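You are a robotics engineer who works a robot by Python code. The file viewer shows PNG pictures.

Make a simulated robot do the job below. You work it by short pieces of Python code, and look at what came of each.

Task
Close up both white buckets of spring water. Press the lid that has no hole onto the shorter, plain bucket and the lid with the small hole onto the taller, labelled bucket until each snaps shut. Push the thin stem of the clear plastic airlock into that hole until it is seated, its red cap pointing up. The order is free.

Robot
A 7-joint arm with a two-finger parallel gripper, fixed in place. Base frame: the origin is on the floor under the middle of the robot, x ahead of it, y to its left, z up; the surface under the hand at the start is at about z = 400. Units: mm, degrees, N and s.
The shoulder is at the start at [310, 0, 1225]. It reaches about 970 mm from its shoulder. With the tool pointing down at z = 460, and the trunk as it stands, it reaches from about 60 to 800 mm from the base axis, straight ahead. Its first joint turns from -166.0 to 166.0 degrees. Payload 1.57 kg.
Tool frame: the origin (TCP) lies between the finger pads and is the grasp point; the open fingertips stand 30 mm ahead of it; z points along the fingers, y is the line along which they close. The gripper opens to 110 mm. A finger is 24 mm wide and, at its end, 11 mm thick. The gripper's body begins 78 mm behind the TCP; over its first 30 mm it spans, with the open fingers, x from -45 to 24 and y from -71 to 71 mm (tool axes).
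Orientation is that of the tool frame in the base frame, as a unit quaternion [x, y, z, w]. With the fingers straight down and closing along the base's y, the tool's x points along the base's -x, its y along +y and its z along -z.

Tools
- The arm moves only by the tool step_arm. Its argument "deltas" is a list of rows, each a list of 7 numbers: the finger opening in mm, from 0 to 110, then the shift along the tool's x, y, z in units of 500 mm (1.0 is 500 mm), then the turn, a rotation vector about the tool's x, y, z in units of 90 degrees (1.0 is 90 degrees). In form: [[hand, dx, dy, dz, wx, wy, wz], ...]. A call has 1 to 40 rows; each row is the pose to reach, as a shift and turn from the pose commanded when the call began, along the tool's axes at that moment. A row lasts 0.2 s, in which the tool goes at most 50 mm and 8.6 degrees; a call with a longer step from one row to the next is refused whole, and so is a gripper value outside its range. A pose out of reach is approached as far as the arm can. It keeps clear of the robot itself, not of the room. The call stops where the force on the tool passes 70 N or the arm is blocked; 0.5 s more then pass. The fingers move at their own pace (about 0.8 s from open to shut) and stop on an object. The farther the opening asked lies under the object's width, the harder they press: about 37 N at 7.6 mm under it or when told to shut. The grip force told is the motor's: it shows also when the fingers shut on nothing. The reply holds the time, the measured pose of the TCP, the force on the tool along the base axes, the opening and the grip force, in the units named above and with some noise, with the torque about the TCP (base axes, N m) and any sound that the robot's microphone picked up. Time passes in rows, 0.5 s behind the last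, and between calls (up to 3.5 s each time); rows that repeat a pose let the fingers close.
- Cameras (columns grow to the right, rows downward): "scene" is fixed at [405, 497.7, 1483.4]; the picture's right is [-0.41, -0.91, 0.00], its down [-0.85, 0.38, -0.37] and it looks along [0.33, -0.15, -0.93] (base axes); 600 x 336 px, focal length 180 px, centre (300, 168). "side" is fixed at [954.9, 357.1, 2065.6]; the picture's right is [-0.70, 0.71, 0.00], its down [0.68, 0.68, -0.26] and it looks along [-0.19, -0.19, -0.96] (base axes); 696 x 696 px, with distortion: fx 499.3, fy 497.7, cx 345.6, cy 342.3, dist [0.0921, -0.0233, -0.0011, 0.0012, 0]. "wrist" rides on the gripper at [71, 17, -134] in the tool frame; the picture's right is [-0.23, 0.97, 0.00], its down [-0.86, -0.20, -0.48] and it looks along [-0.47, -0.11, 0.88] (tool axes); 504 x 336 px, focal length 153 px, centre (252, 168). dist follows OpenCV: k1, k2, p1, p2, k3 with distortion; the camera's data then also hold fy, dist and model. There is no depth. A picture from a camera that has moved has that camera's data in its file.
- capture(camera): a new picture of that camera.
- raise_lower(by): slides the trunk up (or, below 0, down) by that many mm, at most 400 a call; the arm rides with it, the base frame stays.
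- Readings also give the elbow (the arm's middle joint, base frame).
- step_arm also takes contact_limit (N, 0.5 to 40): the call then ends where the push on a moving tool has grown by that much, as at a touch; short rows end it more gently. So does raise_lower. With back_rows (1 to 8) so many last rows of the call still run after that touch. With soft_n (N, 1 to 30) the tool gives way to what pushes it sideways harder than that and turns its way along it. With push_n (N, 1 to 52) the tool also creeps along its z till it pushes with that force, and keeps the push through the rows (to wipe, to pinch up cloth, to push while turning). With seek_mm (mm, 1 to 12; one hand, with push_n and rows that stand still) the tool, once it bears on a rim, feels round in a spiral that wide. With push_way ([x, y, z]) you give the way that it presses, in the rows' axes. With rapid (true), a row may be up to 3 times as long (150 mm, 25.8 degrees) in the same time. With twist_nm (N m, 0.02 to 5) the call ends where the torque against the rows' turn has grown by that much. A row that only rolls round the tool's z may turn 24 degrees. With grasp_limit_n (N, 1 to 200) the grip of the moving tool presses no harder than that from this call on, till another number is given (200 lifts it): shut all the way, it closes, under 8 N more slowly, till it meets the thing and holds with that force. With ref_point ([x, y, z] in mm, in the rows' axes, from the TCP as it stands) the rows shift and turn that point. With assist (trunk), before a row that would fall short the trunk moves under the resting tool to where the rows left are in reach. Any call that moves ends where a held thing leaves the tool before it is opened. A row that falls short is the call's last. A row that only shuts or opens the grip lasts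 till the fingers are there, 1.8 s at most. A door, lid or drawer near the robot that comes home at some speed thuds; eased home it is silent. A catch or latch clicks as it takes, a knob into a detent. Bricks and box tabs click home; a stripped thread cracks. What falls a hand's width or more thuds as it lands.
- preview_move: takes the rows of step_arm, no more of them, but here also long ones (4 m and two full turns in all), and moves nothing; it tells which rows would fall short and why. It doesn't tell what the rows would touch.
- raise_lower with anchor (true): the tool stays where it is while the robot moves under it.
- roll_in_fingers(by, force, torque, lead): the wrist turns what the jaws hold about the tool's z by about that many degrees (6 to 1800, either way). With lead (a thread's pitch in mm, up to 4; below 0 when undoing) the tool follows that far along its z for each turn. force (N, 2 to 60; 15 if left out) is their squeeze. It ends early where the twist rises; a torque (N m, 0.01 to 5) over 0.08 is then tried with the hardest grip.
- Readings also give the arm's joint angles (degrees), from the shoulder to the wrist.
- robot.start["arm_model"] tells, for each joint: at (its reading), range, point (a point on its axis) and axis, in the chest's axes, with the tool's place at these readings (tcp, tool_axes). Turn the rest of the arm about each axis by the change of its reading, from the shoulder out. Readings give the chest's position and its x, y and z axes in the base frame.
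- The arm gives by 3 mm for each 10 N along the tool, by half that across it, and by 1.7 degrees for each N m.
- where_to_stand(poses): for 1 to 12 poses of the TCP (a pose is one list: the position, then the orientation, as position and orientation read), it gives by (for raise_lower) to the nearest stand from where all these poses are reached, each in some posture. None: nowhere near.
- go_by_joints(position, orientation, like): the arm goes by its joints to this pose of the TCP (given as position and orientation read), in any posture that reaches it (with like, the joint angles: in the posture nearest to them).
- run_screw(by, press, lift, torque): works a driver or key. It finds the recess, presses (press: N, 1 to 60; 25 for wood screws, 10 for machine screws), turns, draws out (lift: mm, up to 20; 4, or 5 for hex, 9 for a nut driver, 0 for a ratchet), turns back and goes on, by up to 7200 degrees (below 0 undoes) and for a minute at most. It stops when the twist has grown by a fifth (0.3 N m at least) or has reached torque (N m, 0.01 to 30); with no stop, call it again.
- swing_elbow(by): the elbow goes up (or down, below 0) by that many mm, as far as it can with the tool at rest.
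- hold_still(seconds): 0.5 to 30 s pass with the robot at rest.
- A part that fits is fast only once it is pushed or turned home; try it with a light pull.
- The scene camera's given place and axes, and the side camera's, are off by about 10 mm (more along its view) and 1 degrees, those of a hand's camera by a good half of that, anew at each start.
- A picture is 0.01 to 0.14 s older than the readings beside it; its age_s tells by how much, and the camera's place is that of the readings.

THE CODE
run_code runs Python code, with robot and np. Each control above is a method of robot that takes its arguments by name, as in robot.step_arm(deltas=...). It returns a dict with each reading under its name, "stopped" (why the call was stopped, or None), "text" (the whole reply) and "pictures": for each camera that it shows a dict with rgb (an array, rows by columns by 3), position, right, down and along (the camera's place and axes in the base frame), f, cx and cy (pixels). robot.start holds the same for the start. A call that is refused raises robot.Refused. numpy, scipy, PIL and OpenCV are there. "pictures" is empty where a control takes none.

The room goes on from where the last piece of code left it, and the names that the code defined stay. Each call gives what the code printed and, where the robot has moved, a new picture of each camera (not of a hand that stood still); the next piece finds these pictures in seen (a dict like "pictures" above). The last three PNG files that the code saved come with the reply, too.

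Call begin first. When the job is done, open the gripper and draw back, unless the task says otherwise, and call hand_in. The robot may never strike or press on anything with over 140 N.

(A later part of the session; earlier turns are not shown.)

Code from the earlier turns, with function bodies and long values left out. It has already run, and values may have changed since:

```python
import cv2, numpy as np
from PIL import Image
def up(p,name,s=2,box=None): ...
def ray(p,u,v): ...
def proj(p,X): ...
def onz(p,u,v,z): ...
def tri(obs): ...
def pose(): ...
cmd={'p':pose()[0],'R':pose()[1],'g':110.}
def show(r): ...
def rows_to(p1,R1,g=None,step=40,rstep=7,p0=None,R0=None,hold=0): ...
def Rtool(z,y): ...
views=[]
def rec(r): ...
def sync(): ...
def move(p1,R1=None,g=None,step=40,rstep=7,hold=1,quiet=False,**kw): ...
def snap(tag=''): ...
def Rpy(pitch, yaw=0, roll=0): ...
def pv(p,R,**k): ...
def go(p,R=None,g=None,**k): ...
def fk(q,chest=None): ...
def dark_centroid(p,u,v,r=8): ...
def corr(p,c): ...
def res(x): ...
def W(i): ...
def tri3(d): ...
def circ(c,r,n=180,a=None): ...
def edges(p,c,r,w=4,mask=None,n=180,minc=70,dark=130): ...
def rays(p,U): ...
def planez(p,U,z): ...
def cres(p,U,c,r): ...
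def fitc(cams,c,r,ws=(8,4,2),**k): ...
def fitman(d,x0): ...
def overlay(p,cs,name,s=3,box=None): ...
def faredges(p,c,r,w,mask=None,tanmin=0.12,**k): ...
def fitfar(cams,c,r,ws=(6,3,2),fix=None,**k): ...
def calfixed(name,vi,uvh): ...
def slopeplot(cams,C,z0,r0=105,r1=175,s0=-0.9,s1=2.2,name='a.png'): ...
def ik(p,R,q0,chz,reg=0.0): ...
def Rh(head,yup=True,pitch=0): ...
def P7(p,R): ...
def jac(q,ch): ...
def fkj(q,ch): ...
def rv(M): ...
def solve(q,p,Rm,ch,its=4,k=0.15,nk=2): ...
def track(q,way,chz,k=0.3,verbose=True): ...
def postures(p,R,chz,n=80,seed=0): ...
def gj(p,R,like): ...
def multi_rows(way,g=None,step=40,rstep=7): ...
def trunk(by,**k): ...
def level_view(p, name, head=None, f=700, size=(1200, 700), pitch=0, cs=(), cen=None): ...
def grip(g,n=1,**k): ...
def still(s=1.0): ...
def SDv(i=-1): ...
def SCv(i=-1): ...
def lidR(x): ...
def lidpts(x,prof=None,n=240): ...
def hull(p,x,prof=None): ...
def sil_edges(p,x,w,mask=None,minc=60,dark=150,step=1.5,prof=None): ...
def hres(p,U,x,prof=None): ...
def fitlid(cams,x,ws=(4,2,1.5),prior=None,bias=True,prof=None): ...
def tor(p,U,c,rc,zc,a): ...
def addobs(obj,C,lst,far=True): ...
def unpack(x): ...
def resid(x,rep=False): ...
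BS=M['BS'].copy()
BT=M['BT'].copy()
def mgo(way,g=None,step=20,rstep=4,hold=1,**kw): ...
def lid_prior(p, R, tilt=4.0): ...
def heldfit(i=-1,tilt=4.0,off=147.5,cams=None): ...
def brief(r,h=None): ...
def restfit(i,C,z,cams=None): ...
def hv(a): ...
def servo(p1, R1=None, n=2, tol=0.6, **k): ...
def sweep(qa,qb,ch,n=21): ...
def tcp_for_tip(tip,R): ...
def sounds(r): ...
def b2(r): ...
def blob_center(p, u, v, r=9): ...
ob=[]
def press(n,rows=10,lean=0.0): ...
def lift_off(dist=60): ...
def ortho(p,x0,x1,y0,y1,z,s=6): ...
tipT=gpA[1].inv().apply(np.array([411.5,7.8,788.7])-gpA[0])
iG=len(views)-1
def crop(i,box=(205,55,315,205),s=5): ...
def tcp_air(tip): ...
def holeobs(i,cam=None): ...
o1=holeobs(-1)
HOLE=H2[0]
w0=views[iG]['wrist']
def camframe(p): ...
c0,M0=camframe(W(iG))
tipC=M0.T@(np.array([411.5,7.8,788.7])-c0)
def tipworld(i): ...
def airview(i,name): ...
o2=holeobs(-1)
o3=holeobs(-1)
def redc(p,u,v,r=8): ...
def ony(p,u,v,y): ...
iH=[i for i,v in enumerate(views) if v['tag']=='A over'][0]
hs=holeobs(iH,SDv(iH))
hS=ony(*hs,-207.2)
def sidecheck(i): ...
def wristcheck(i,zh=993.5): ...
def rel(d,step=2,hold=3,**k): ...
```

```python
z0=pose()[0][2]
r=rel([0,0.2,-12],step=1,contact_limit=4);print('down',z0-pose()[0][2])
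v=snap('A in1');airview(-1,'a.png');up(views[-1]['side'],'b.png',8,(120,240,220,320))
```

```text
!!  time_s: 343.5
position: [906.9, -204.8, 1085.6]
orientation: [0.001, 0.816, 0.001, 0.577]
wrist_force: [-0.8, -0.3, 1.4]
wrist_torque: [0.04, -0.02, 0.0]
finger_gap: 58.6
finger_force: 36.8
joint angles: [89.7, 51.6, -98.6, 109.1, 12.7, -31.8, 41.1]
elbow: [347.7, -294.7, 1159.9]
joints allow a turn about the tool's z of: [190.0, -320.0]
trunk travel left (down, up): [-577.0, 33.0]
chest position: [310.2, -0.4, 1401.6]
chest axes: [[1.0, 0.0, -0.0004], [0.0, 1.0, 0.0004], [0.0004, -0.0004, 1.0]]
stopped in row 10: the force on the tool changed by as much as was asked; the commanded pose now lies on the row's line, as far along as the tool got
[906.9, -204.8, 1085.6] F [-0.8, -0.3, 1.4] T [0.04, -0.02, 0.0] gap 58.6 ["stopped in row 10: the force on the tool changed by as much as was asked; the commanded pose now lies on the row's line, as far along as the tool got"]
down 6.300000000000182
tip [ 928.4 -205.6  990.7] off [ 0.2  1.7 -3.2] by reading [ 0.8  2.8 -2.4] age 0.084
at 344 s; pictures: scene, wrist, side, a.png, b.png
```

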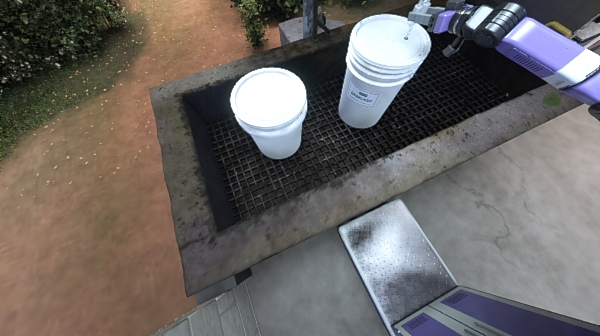

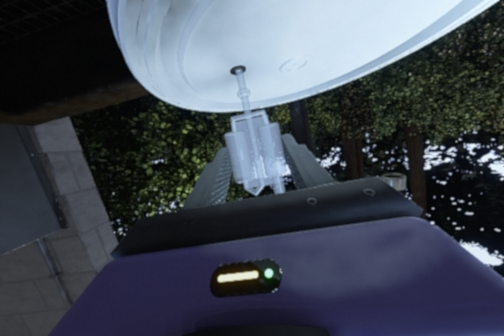

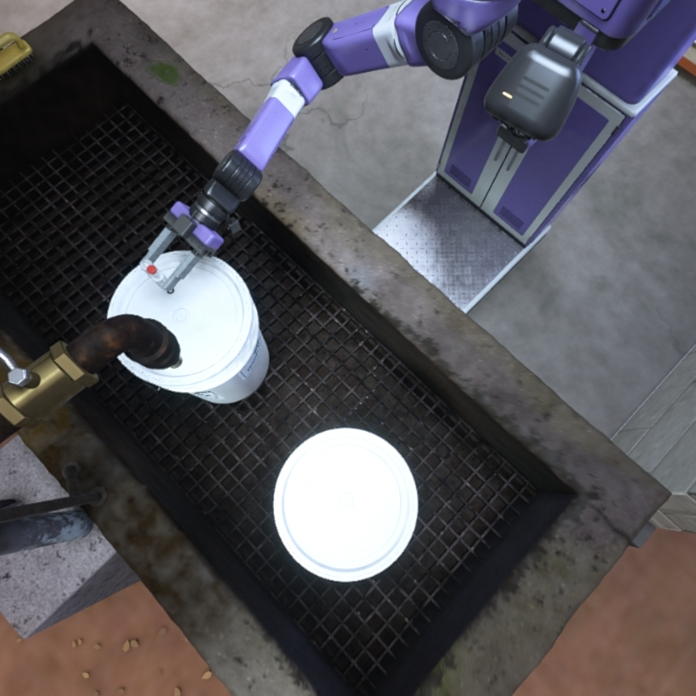

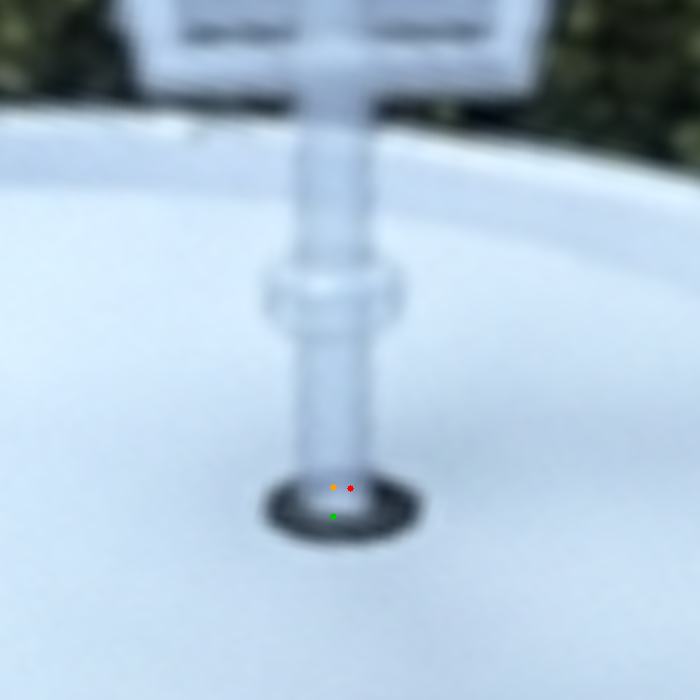

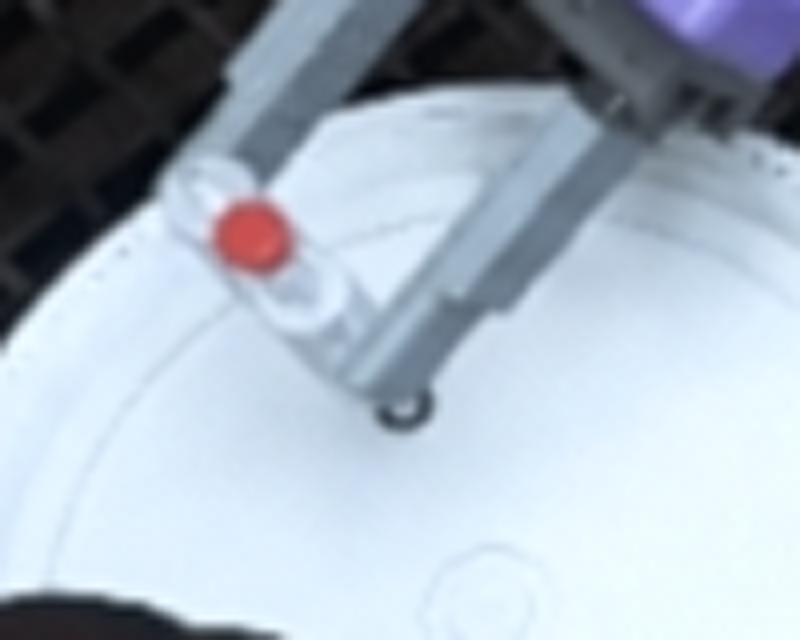

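```python
def stem_vs_hole(i):
    # lateral offset (mm, + = left) of the stem from the grommet, in an upright zoom of the wrist picture
    q=level_view(W(i),'tmp.png',cen=HOLE+[0,0,15],f=1800,size=(700,700));im=np.array(Image.open('tmp.png')).astype(float).mean(2)
    m=(im[430:600,200:500]<110);ys,xs=np.nonzero(m);xc=200+(xs.min()+xs.max()+1)/2
    wide=[y for y in range(170) if m[y].any() and np.ptp(np.nonzero(m[y])[0])>=np.ptp(xs)-3];yc=430+np.mean(wide)
    u=proj(q,tipworld(i))[0];D=np.linalg.norm(HOLE-q['position'])/1800
    print('stem left of hole by %.2f mm; tip below hole centre in picture by %.2f mm'%((xc-u[0])*D,(u[1]-yc)*D));return (xc-u[0])*D
stem_vs_hole(-1);sidecheck(-1)
r=rel([-0.6,-0.9,2.0])
v=snap('A retry');e=stem_vs_hole(-1);sidecheck(-1)
r=rel([0,-0.7*e,-10],step=1,contact_limit=4);print('down',z0-pose()[0][2])
v=snap('A in2');stem_vs_hole(-1);sidecheck(-1);airview(-1,'a.png');up(views[-1]['side'],'b.png',8,(120,240,220,320))
```

```text
stem left of hole by 0.99 mm; tip below hole centre in picture by 0.85 mm
cap by side [ 930.4 -187.1 1140. ] model [ 928.4 -187.1 1138.7] cap-hole x 0.1
[907.0, -207.0, 1087.5] F [0.1, 1.1, -0.6] T [-0.03, 0.02, 0.02] gap 58.6 []
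stem left of hole by -0.09 mm; tip below hole centre in picture by -0.28 mm
cap by side [ 930.2 -188.1 1141.7] model [ 928.6 -188.1 1140.5] cap-hole x -0.01
!!  time_s: 346.1
position: [906.5, -206.8, 1084.0]
orientation: [0.005, 0.816, -0.001, 0.578]
wrist_force: [0.0, -0.5, -0.6]
wrist_torque: [0.02, -0.01, 0.02]
finger_gap: 58.6
finger_force: 36.9
joint angles: [89.9, 51.1, -98.4, 109.2, 12.4, -32.4, 41.1]
elbow: [348.3, -295.6, 1158.3]
joints allow a turn about the tool's z of: [190.0, -320.0]
trunk travel left (down, up): [-577.0, 33.0]
chest position: [310.3, -0.5, 1401.6]
chest axes: [[1.0, 0.0, -0.0005], [0.0, 1.0, 0.0005], [0.0005, -0.0005, 1.0]]
stopped in row 5: the force on the tool changed by as much as was asked; the commanded pose now lies on the row's line, as far along as the tool got
[906.5, -206.8, 1084.0] F [0.0, -0.5, -0.6] T [0.02, -0.01, 0.02] gap 58.6 ["stopped in row 5: the force on the tool changed by as much as was asked; the commanded pose now lies on the row's line, as far along as the tool got"]
down 7.900000000000091
stem left of hole by -0.19 mm; tip below hole centre in picture by 1.69 mm
cap by side [ 929.8 -188.9 1138.6] model [ 928.1 -188.9 1139.2] cap-hole x -0.41
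tip [ 928.1 -207.4  991.2] off [-0.1 -0.1 -2.7] by reading [ 0.5  0.8 -4. ] age 0.078
at 346 s; pictures: scene, wrist, side, tmp.png, a.png, b.png
```

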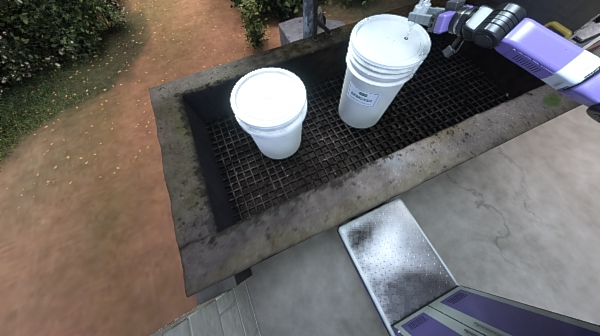

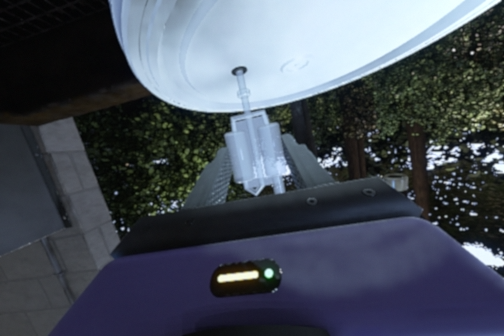

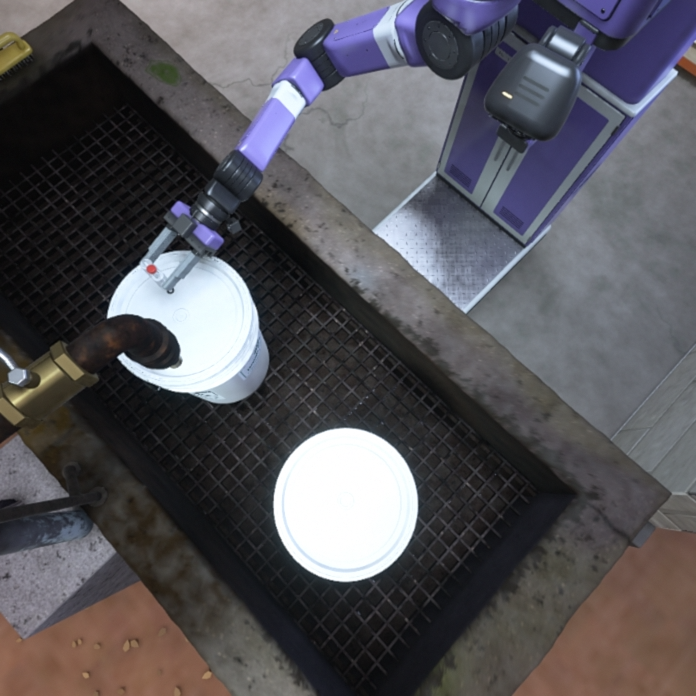

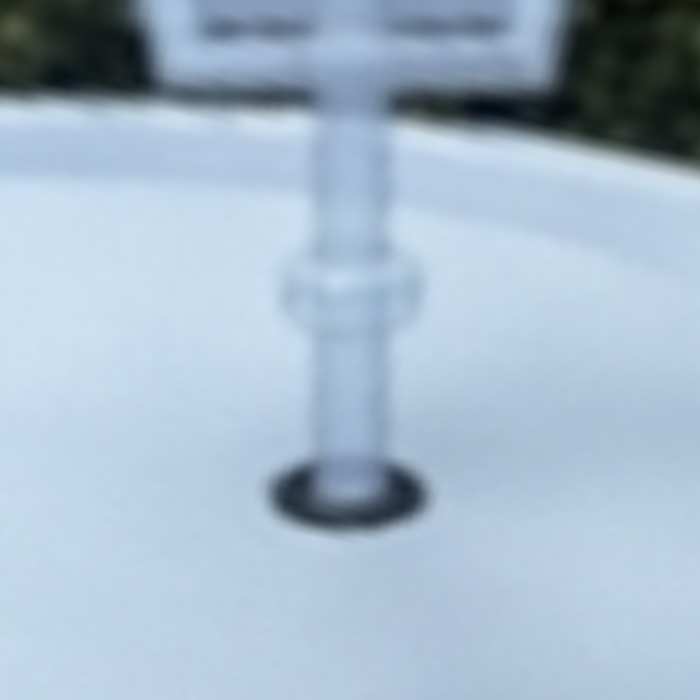

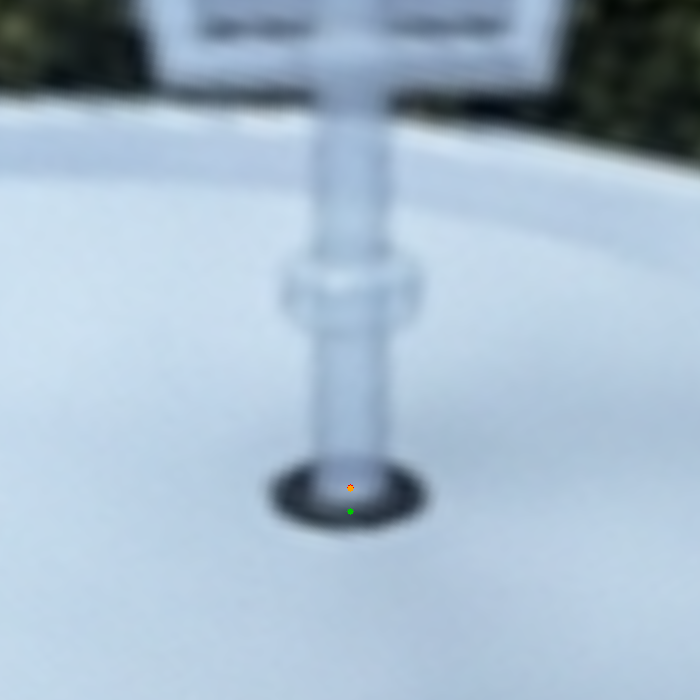

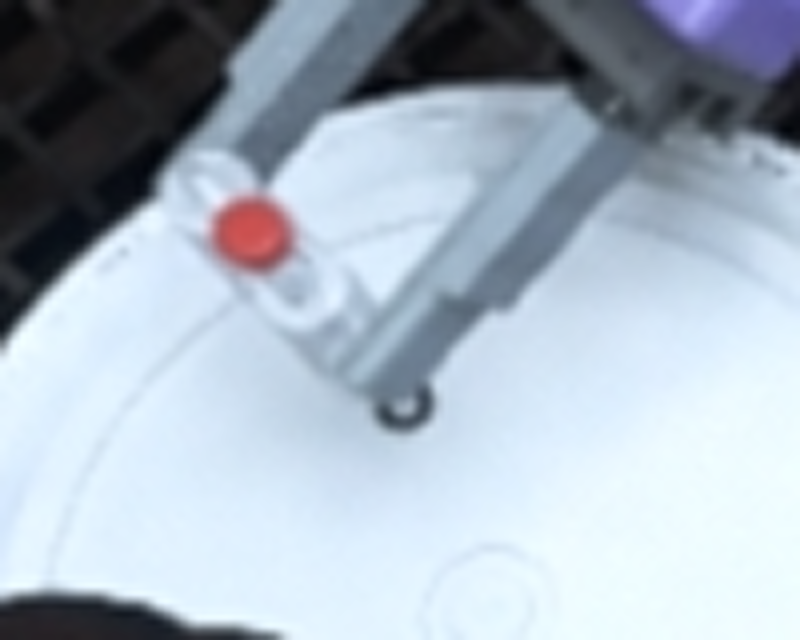

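```python
r=press(8,10);print('down',z0-pose()[0][2])
v=snap('A in3');stem_vs_hole(-1);sidecheck(-1);airview(-1,'a.png')
```

```text
[906.2, -204.9, 1065.4] F [2.6, 0.5, 8.1] T [-0.13, 0.14, -0.03] gap 58.6 ['heard: snap']
down 26.5
stem left of hole by -0.03 mm; tip below hole centre in picture by 19.63 mm
cap by side [ 930.5 -187.7 1119.8] model [ 928.2 -187.7 1118.7] cap-hole x 0.28
tip [ 928.2 -206.2  970.7] off [  0.    1.1 -23.2] by reading [  0.2   2.4 -22.6] age 0.088
at 348 s; pictures: scene, wrist, side, tmp.png, a.png
```

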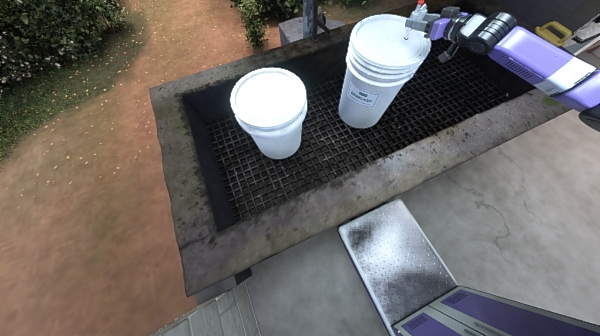

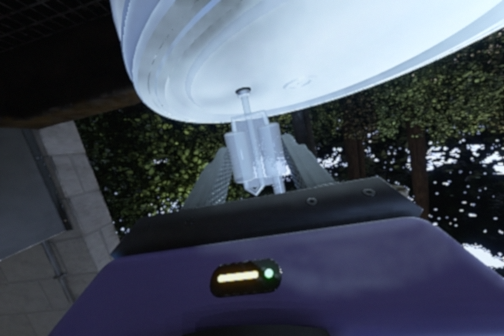

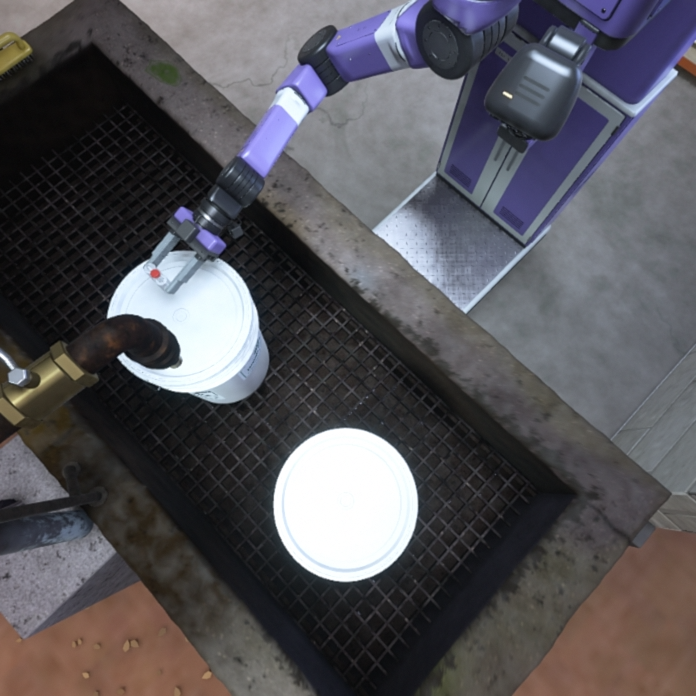

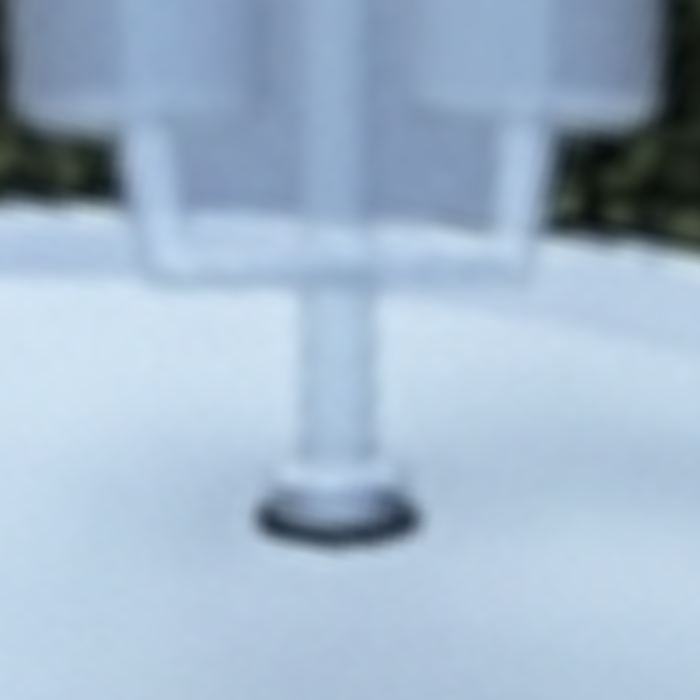

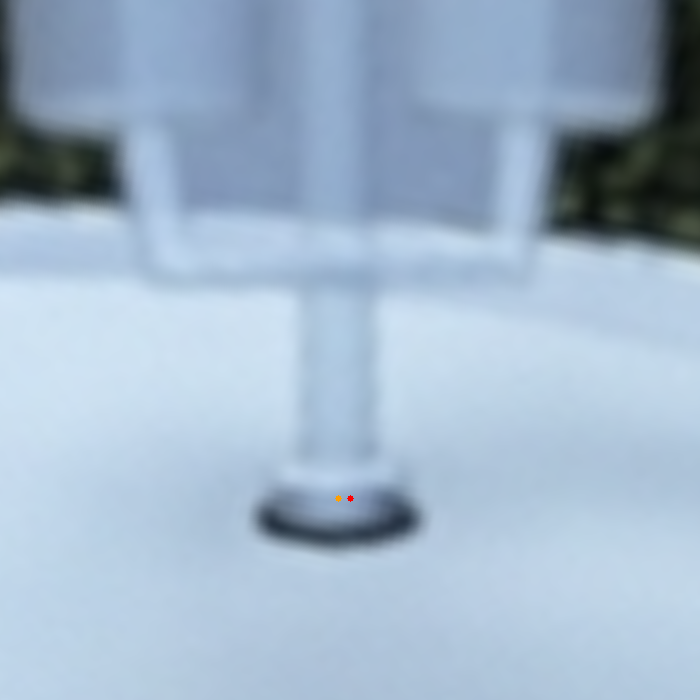

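```python
r=press(15,8);print('down',z0-pose()[0][2])
r=press(1,8);print('down',z0-pose()[0][2])
grip(64,2);grip(95,2);sync()
zb=pose()[1].apply([0,0,1])
r=move(cmd['p']-70*zb,step=10,hold=2,quiet=True,contact_limit=5);b2(r)
v=snap('A released');level_view(W(-1),'a.png',cen=HOLE+[0,0,60],f=900,size=(900,900));up(v['side'],'b.png',6,(100,220,260,360))
```

```text
[906.1, -205.0, 1065.2] F [1.2, 1.2, 14.0] T [-0.05, 0.1, -0.02] gap 58.6 []
down 26.700000000000045
[906.2, -205.0, 1065.2] F [1.2, 0.7, 2.8] T [-0.1, -0.18, 0.04] gap 58.6 []
down 26.700000000000045
t 352.9 p [906.4, -204.4, 1066.2] q [0.004, 0.817, 0.0, 0.576] F [-1.4, -0.2, 0.0] T [0.04, 0.01, 0.02] gap 64.5 0.0 stop None
   J [90.3, 49.2, -99.3, 107.0, 11.2, -30.2, 40.1] elbow [346.7, -284.8, 1147.0] trunk [-577.0, 33.0]
t 353.9 p [906.0, -204.4, 1065.9] q [0.005, 0.818, 0.0, 0.576] F [-0.7, 0.1, 0.5] T [0.01, 0.05, -0.02] gap 95.2 0.1 stop None
   J [90.4, 49.2, -99.4, 107.0, 11.3, -30.2, 40.1] elbow [346.7, -284.8, 1147.0] trunk [-577.0, 33.0]
[839.3, -205.2, 1088.4] F [0.2, -0.4, 0.9] T [0.01, 0.01, 0.0] gap 95.2 []
at 357 s; pictures: scene, wrist, side, a.png, b.png
```

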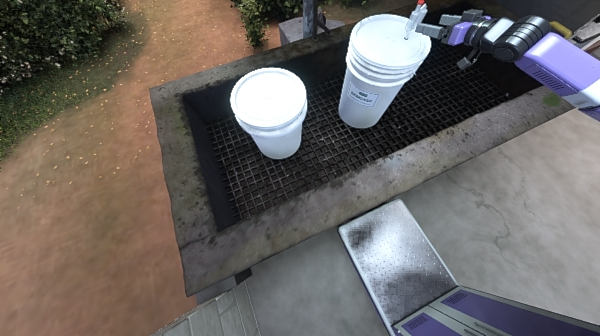

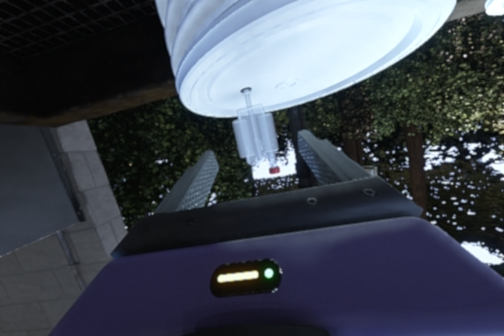

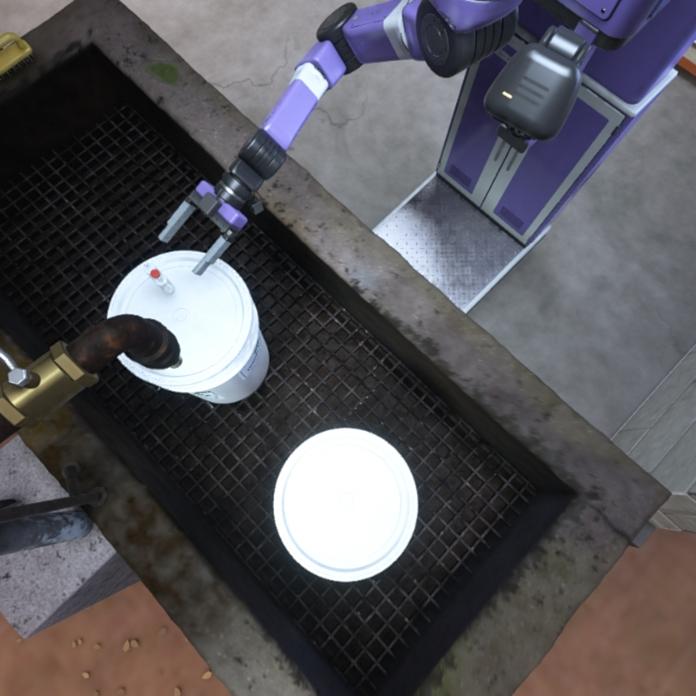

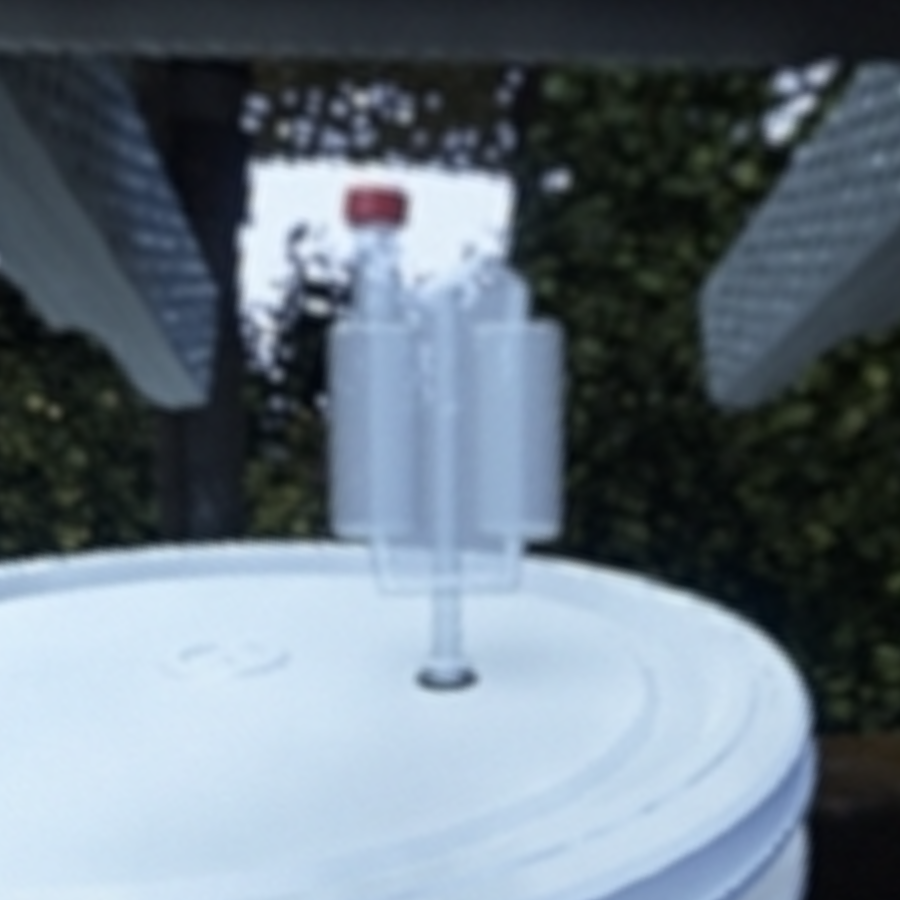

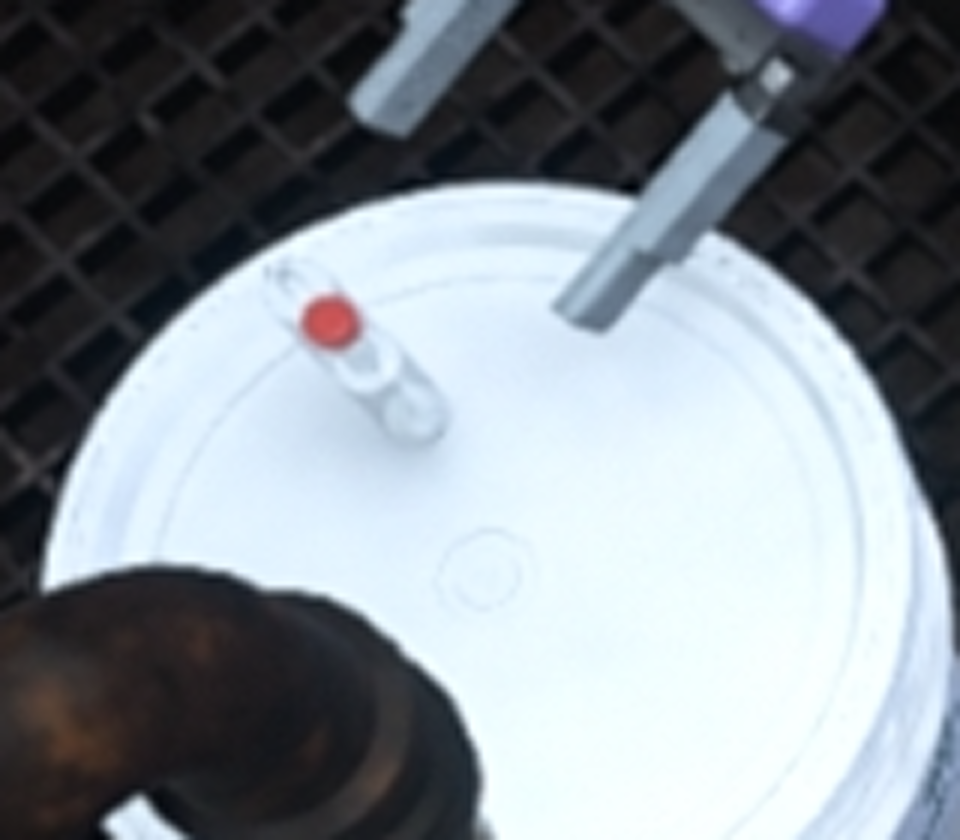

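```python
mgo([([740,-215,1130],Rpy(60,0,0)),([640,-200,1120],Rpy(25,10,0))],g=110,step=25,rstep=5)
r=still(3);print(sounds(r))
v=snap('final');restfit(-1,BS,910);restfit(-1,BT,998)
a,b=redc(SDv(-1),155,274);print('cap',ony(SDv(-1),a,b,-187.7).round(1))
up(v['scene'],'a.png',5,(210,0,460,170))
d=np.abs(v['side']['rgb'].astype(float)-views[0]['side']['rgb']).mean(2);up(np.clip(d*3,0,255).astype(np.uint8),'b.png',1.5)
```

```text
t 360.5 p [639.4, -200.9, 1119.6] q [-0.087, 0.972, 0.017, 0.218] F [0.2, 0.5, 0.4] T [-0.03, 0.02, 0.01] gap 110.1 0.0 stop None
   J [103.6, 98.0, -107.5, 139.9, 67.4, -50.7, 33.1] elbow [254.0, -375.5, 1446.0] trunk [-577.0, 33.0]
   err [-0.6 -0.9 -0.4] [-0.23 -0.3   0.17]
t 363.5 p [639.7, -201.1, 1119.7] q [-0.087, 0.972, 0.017, 0.218] F [-0.4, -0.1, -0.2] T [-0.01, -0.03, 0.0] gap 110.1 0.1 stop None
   J [103.6, 98.0, -107.4, 139.8, 67.4, -50.7, 33.0] elbow [254.0, -375.5, 1446.0] trunk [-577.0, 33.0]
[]
lid [975.89 398.39 910.31  -0.59   0.1 ] off [0.8 1.4] bias [0.76 0.52] [(310, 0.07), (90, 0.14)]
lid [ 953.19 -142.64  996.63   -0.99   -0.02] off [0.4 0.5] bias [1.25 0.77] [(172, 0.06), (83, 0.1)]
cap [ 930.6 -187.7 1120. ]
at 364 s; pictures: scene, wrist, side, a.png, b.png
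```

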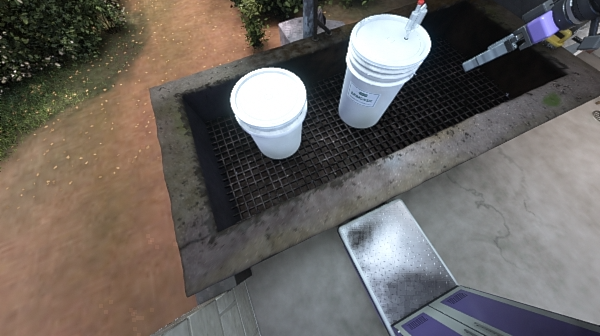

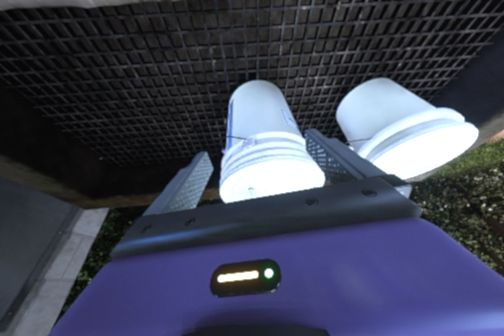

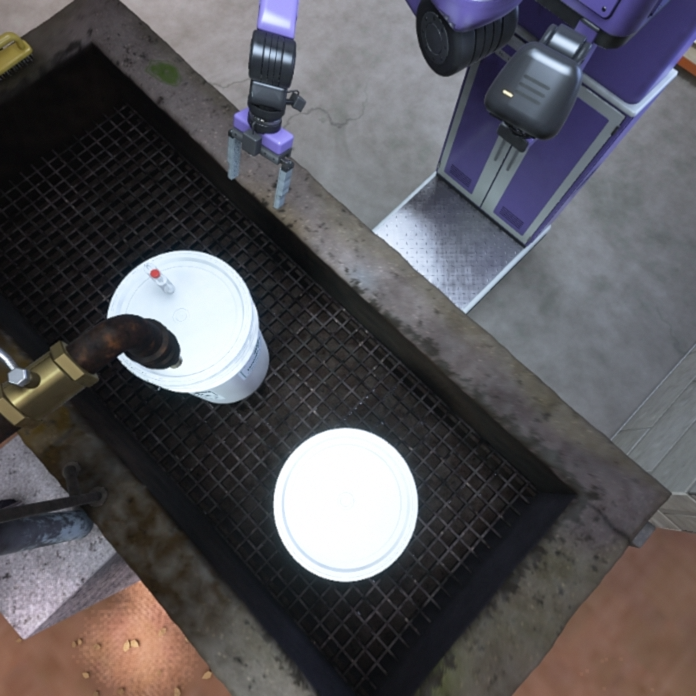

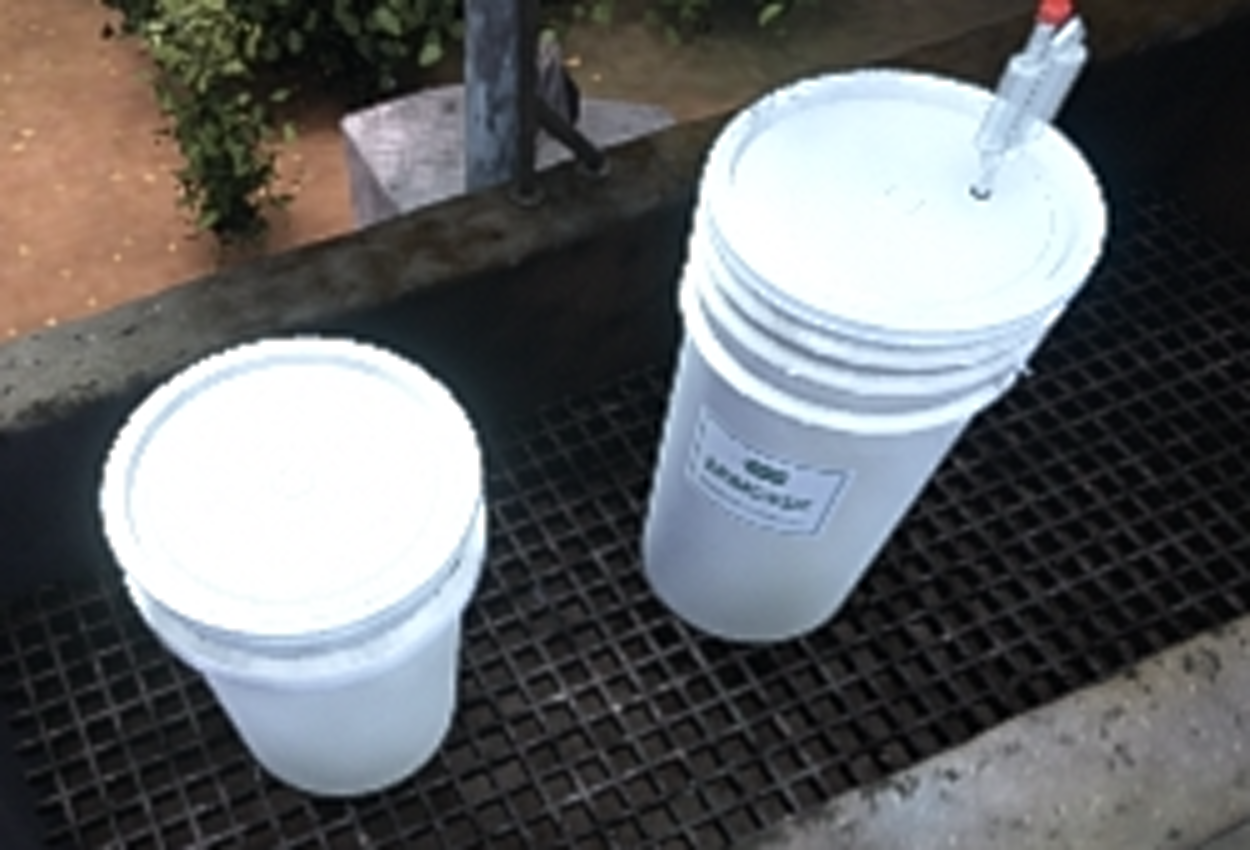

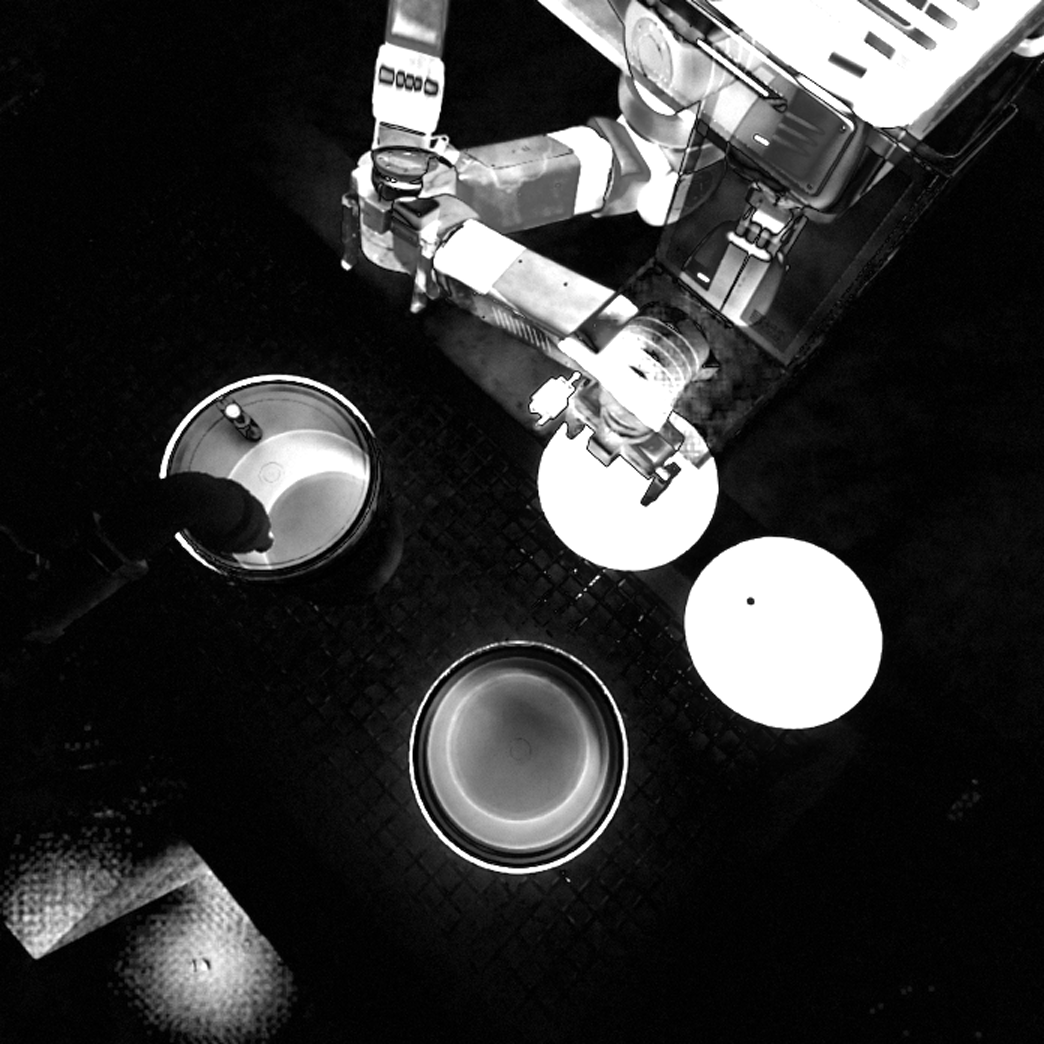

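Request:
hand_in()

```text
Handed in.
```

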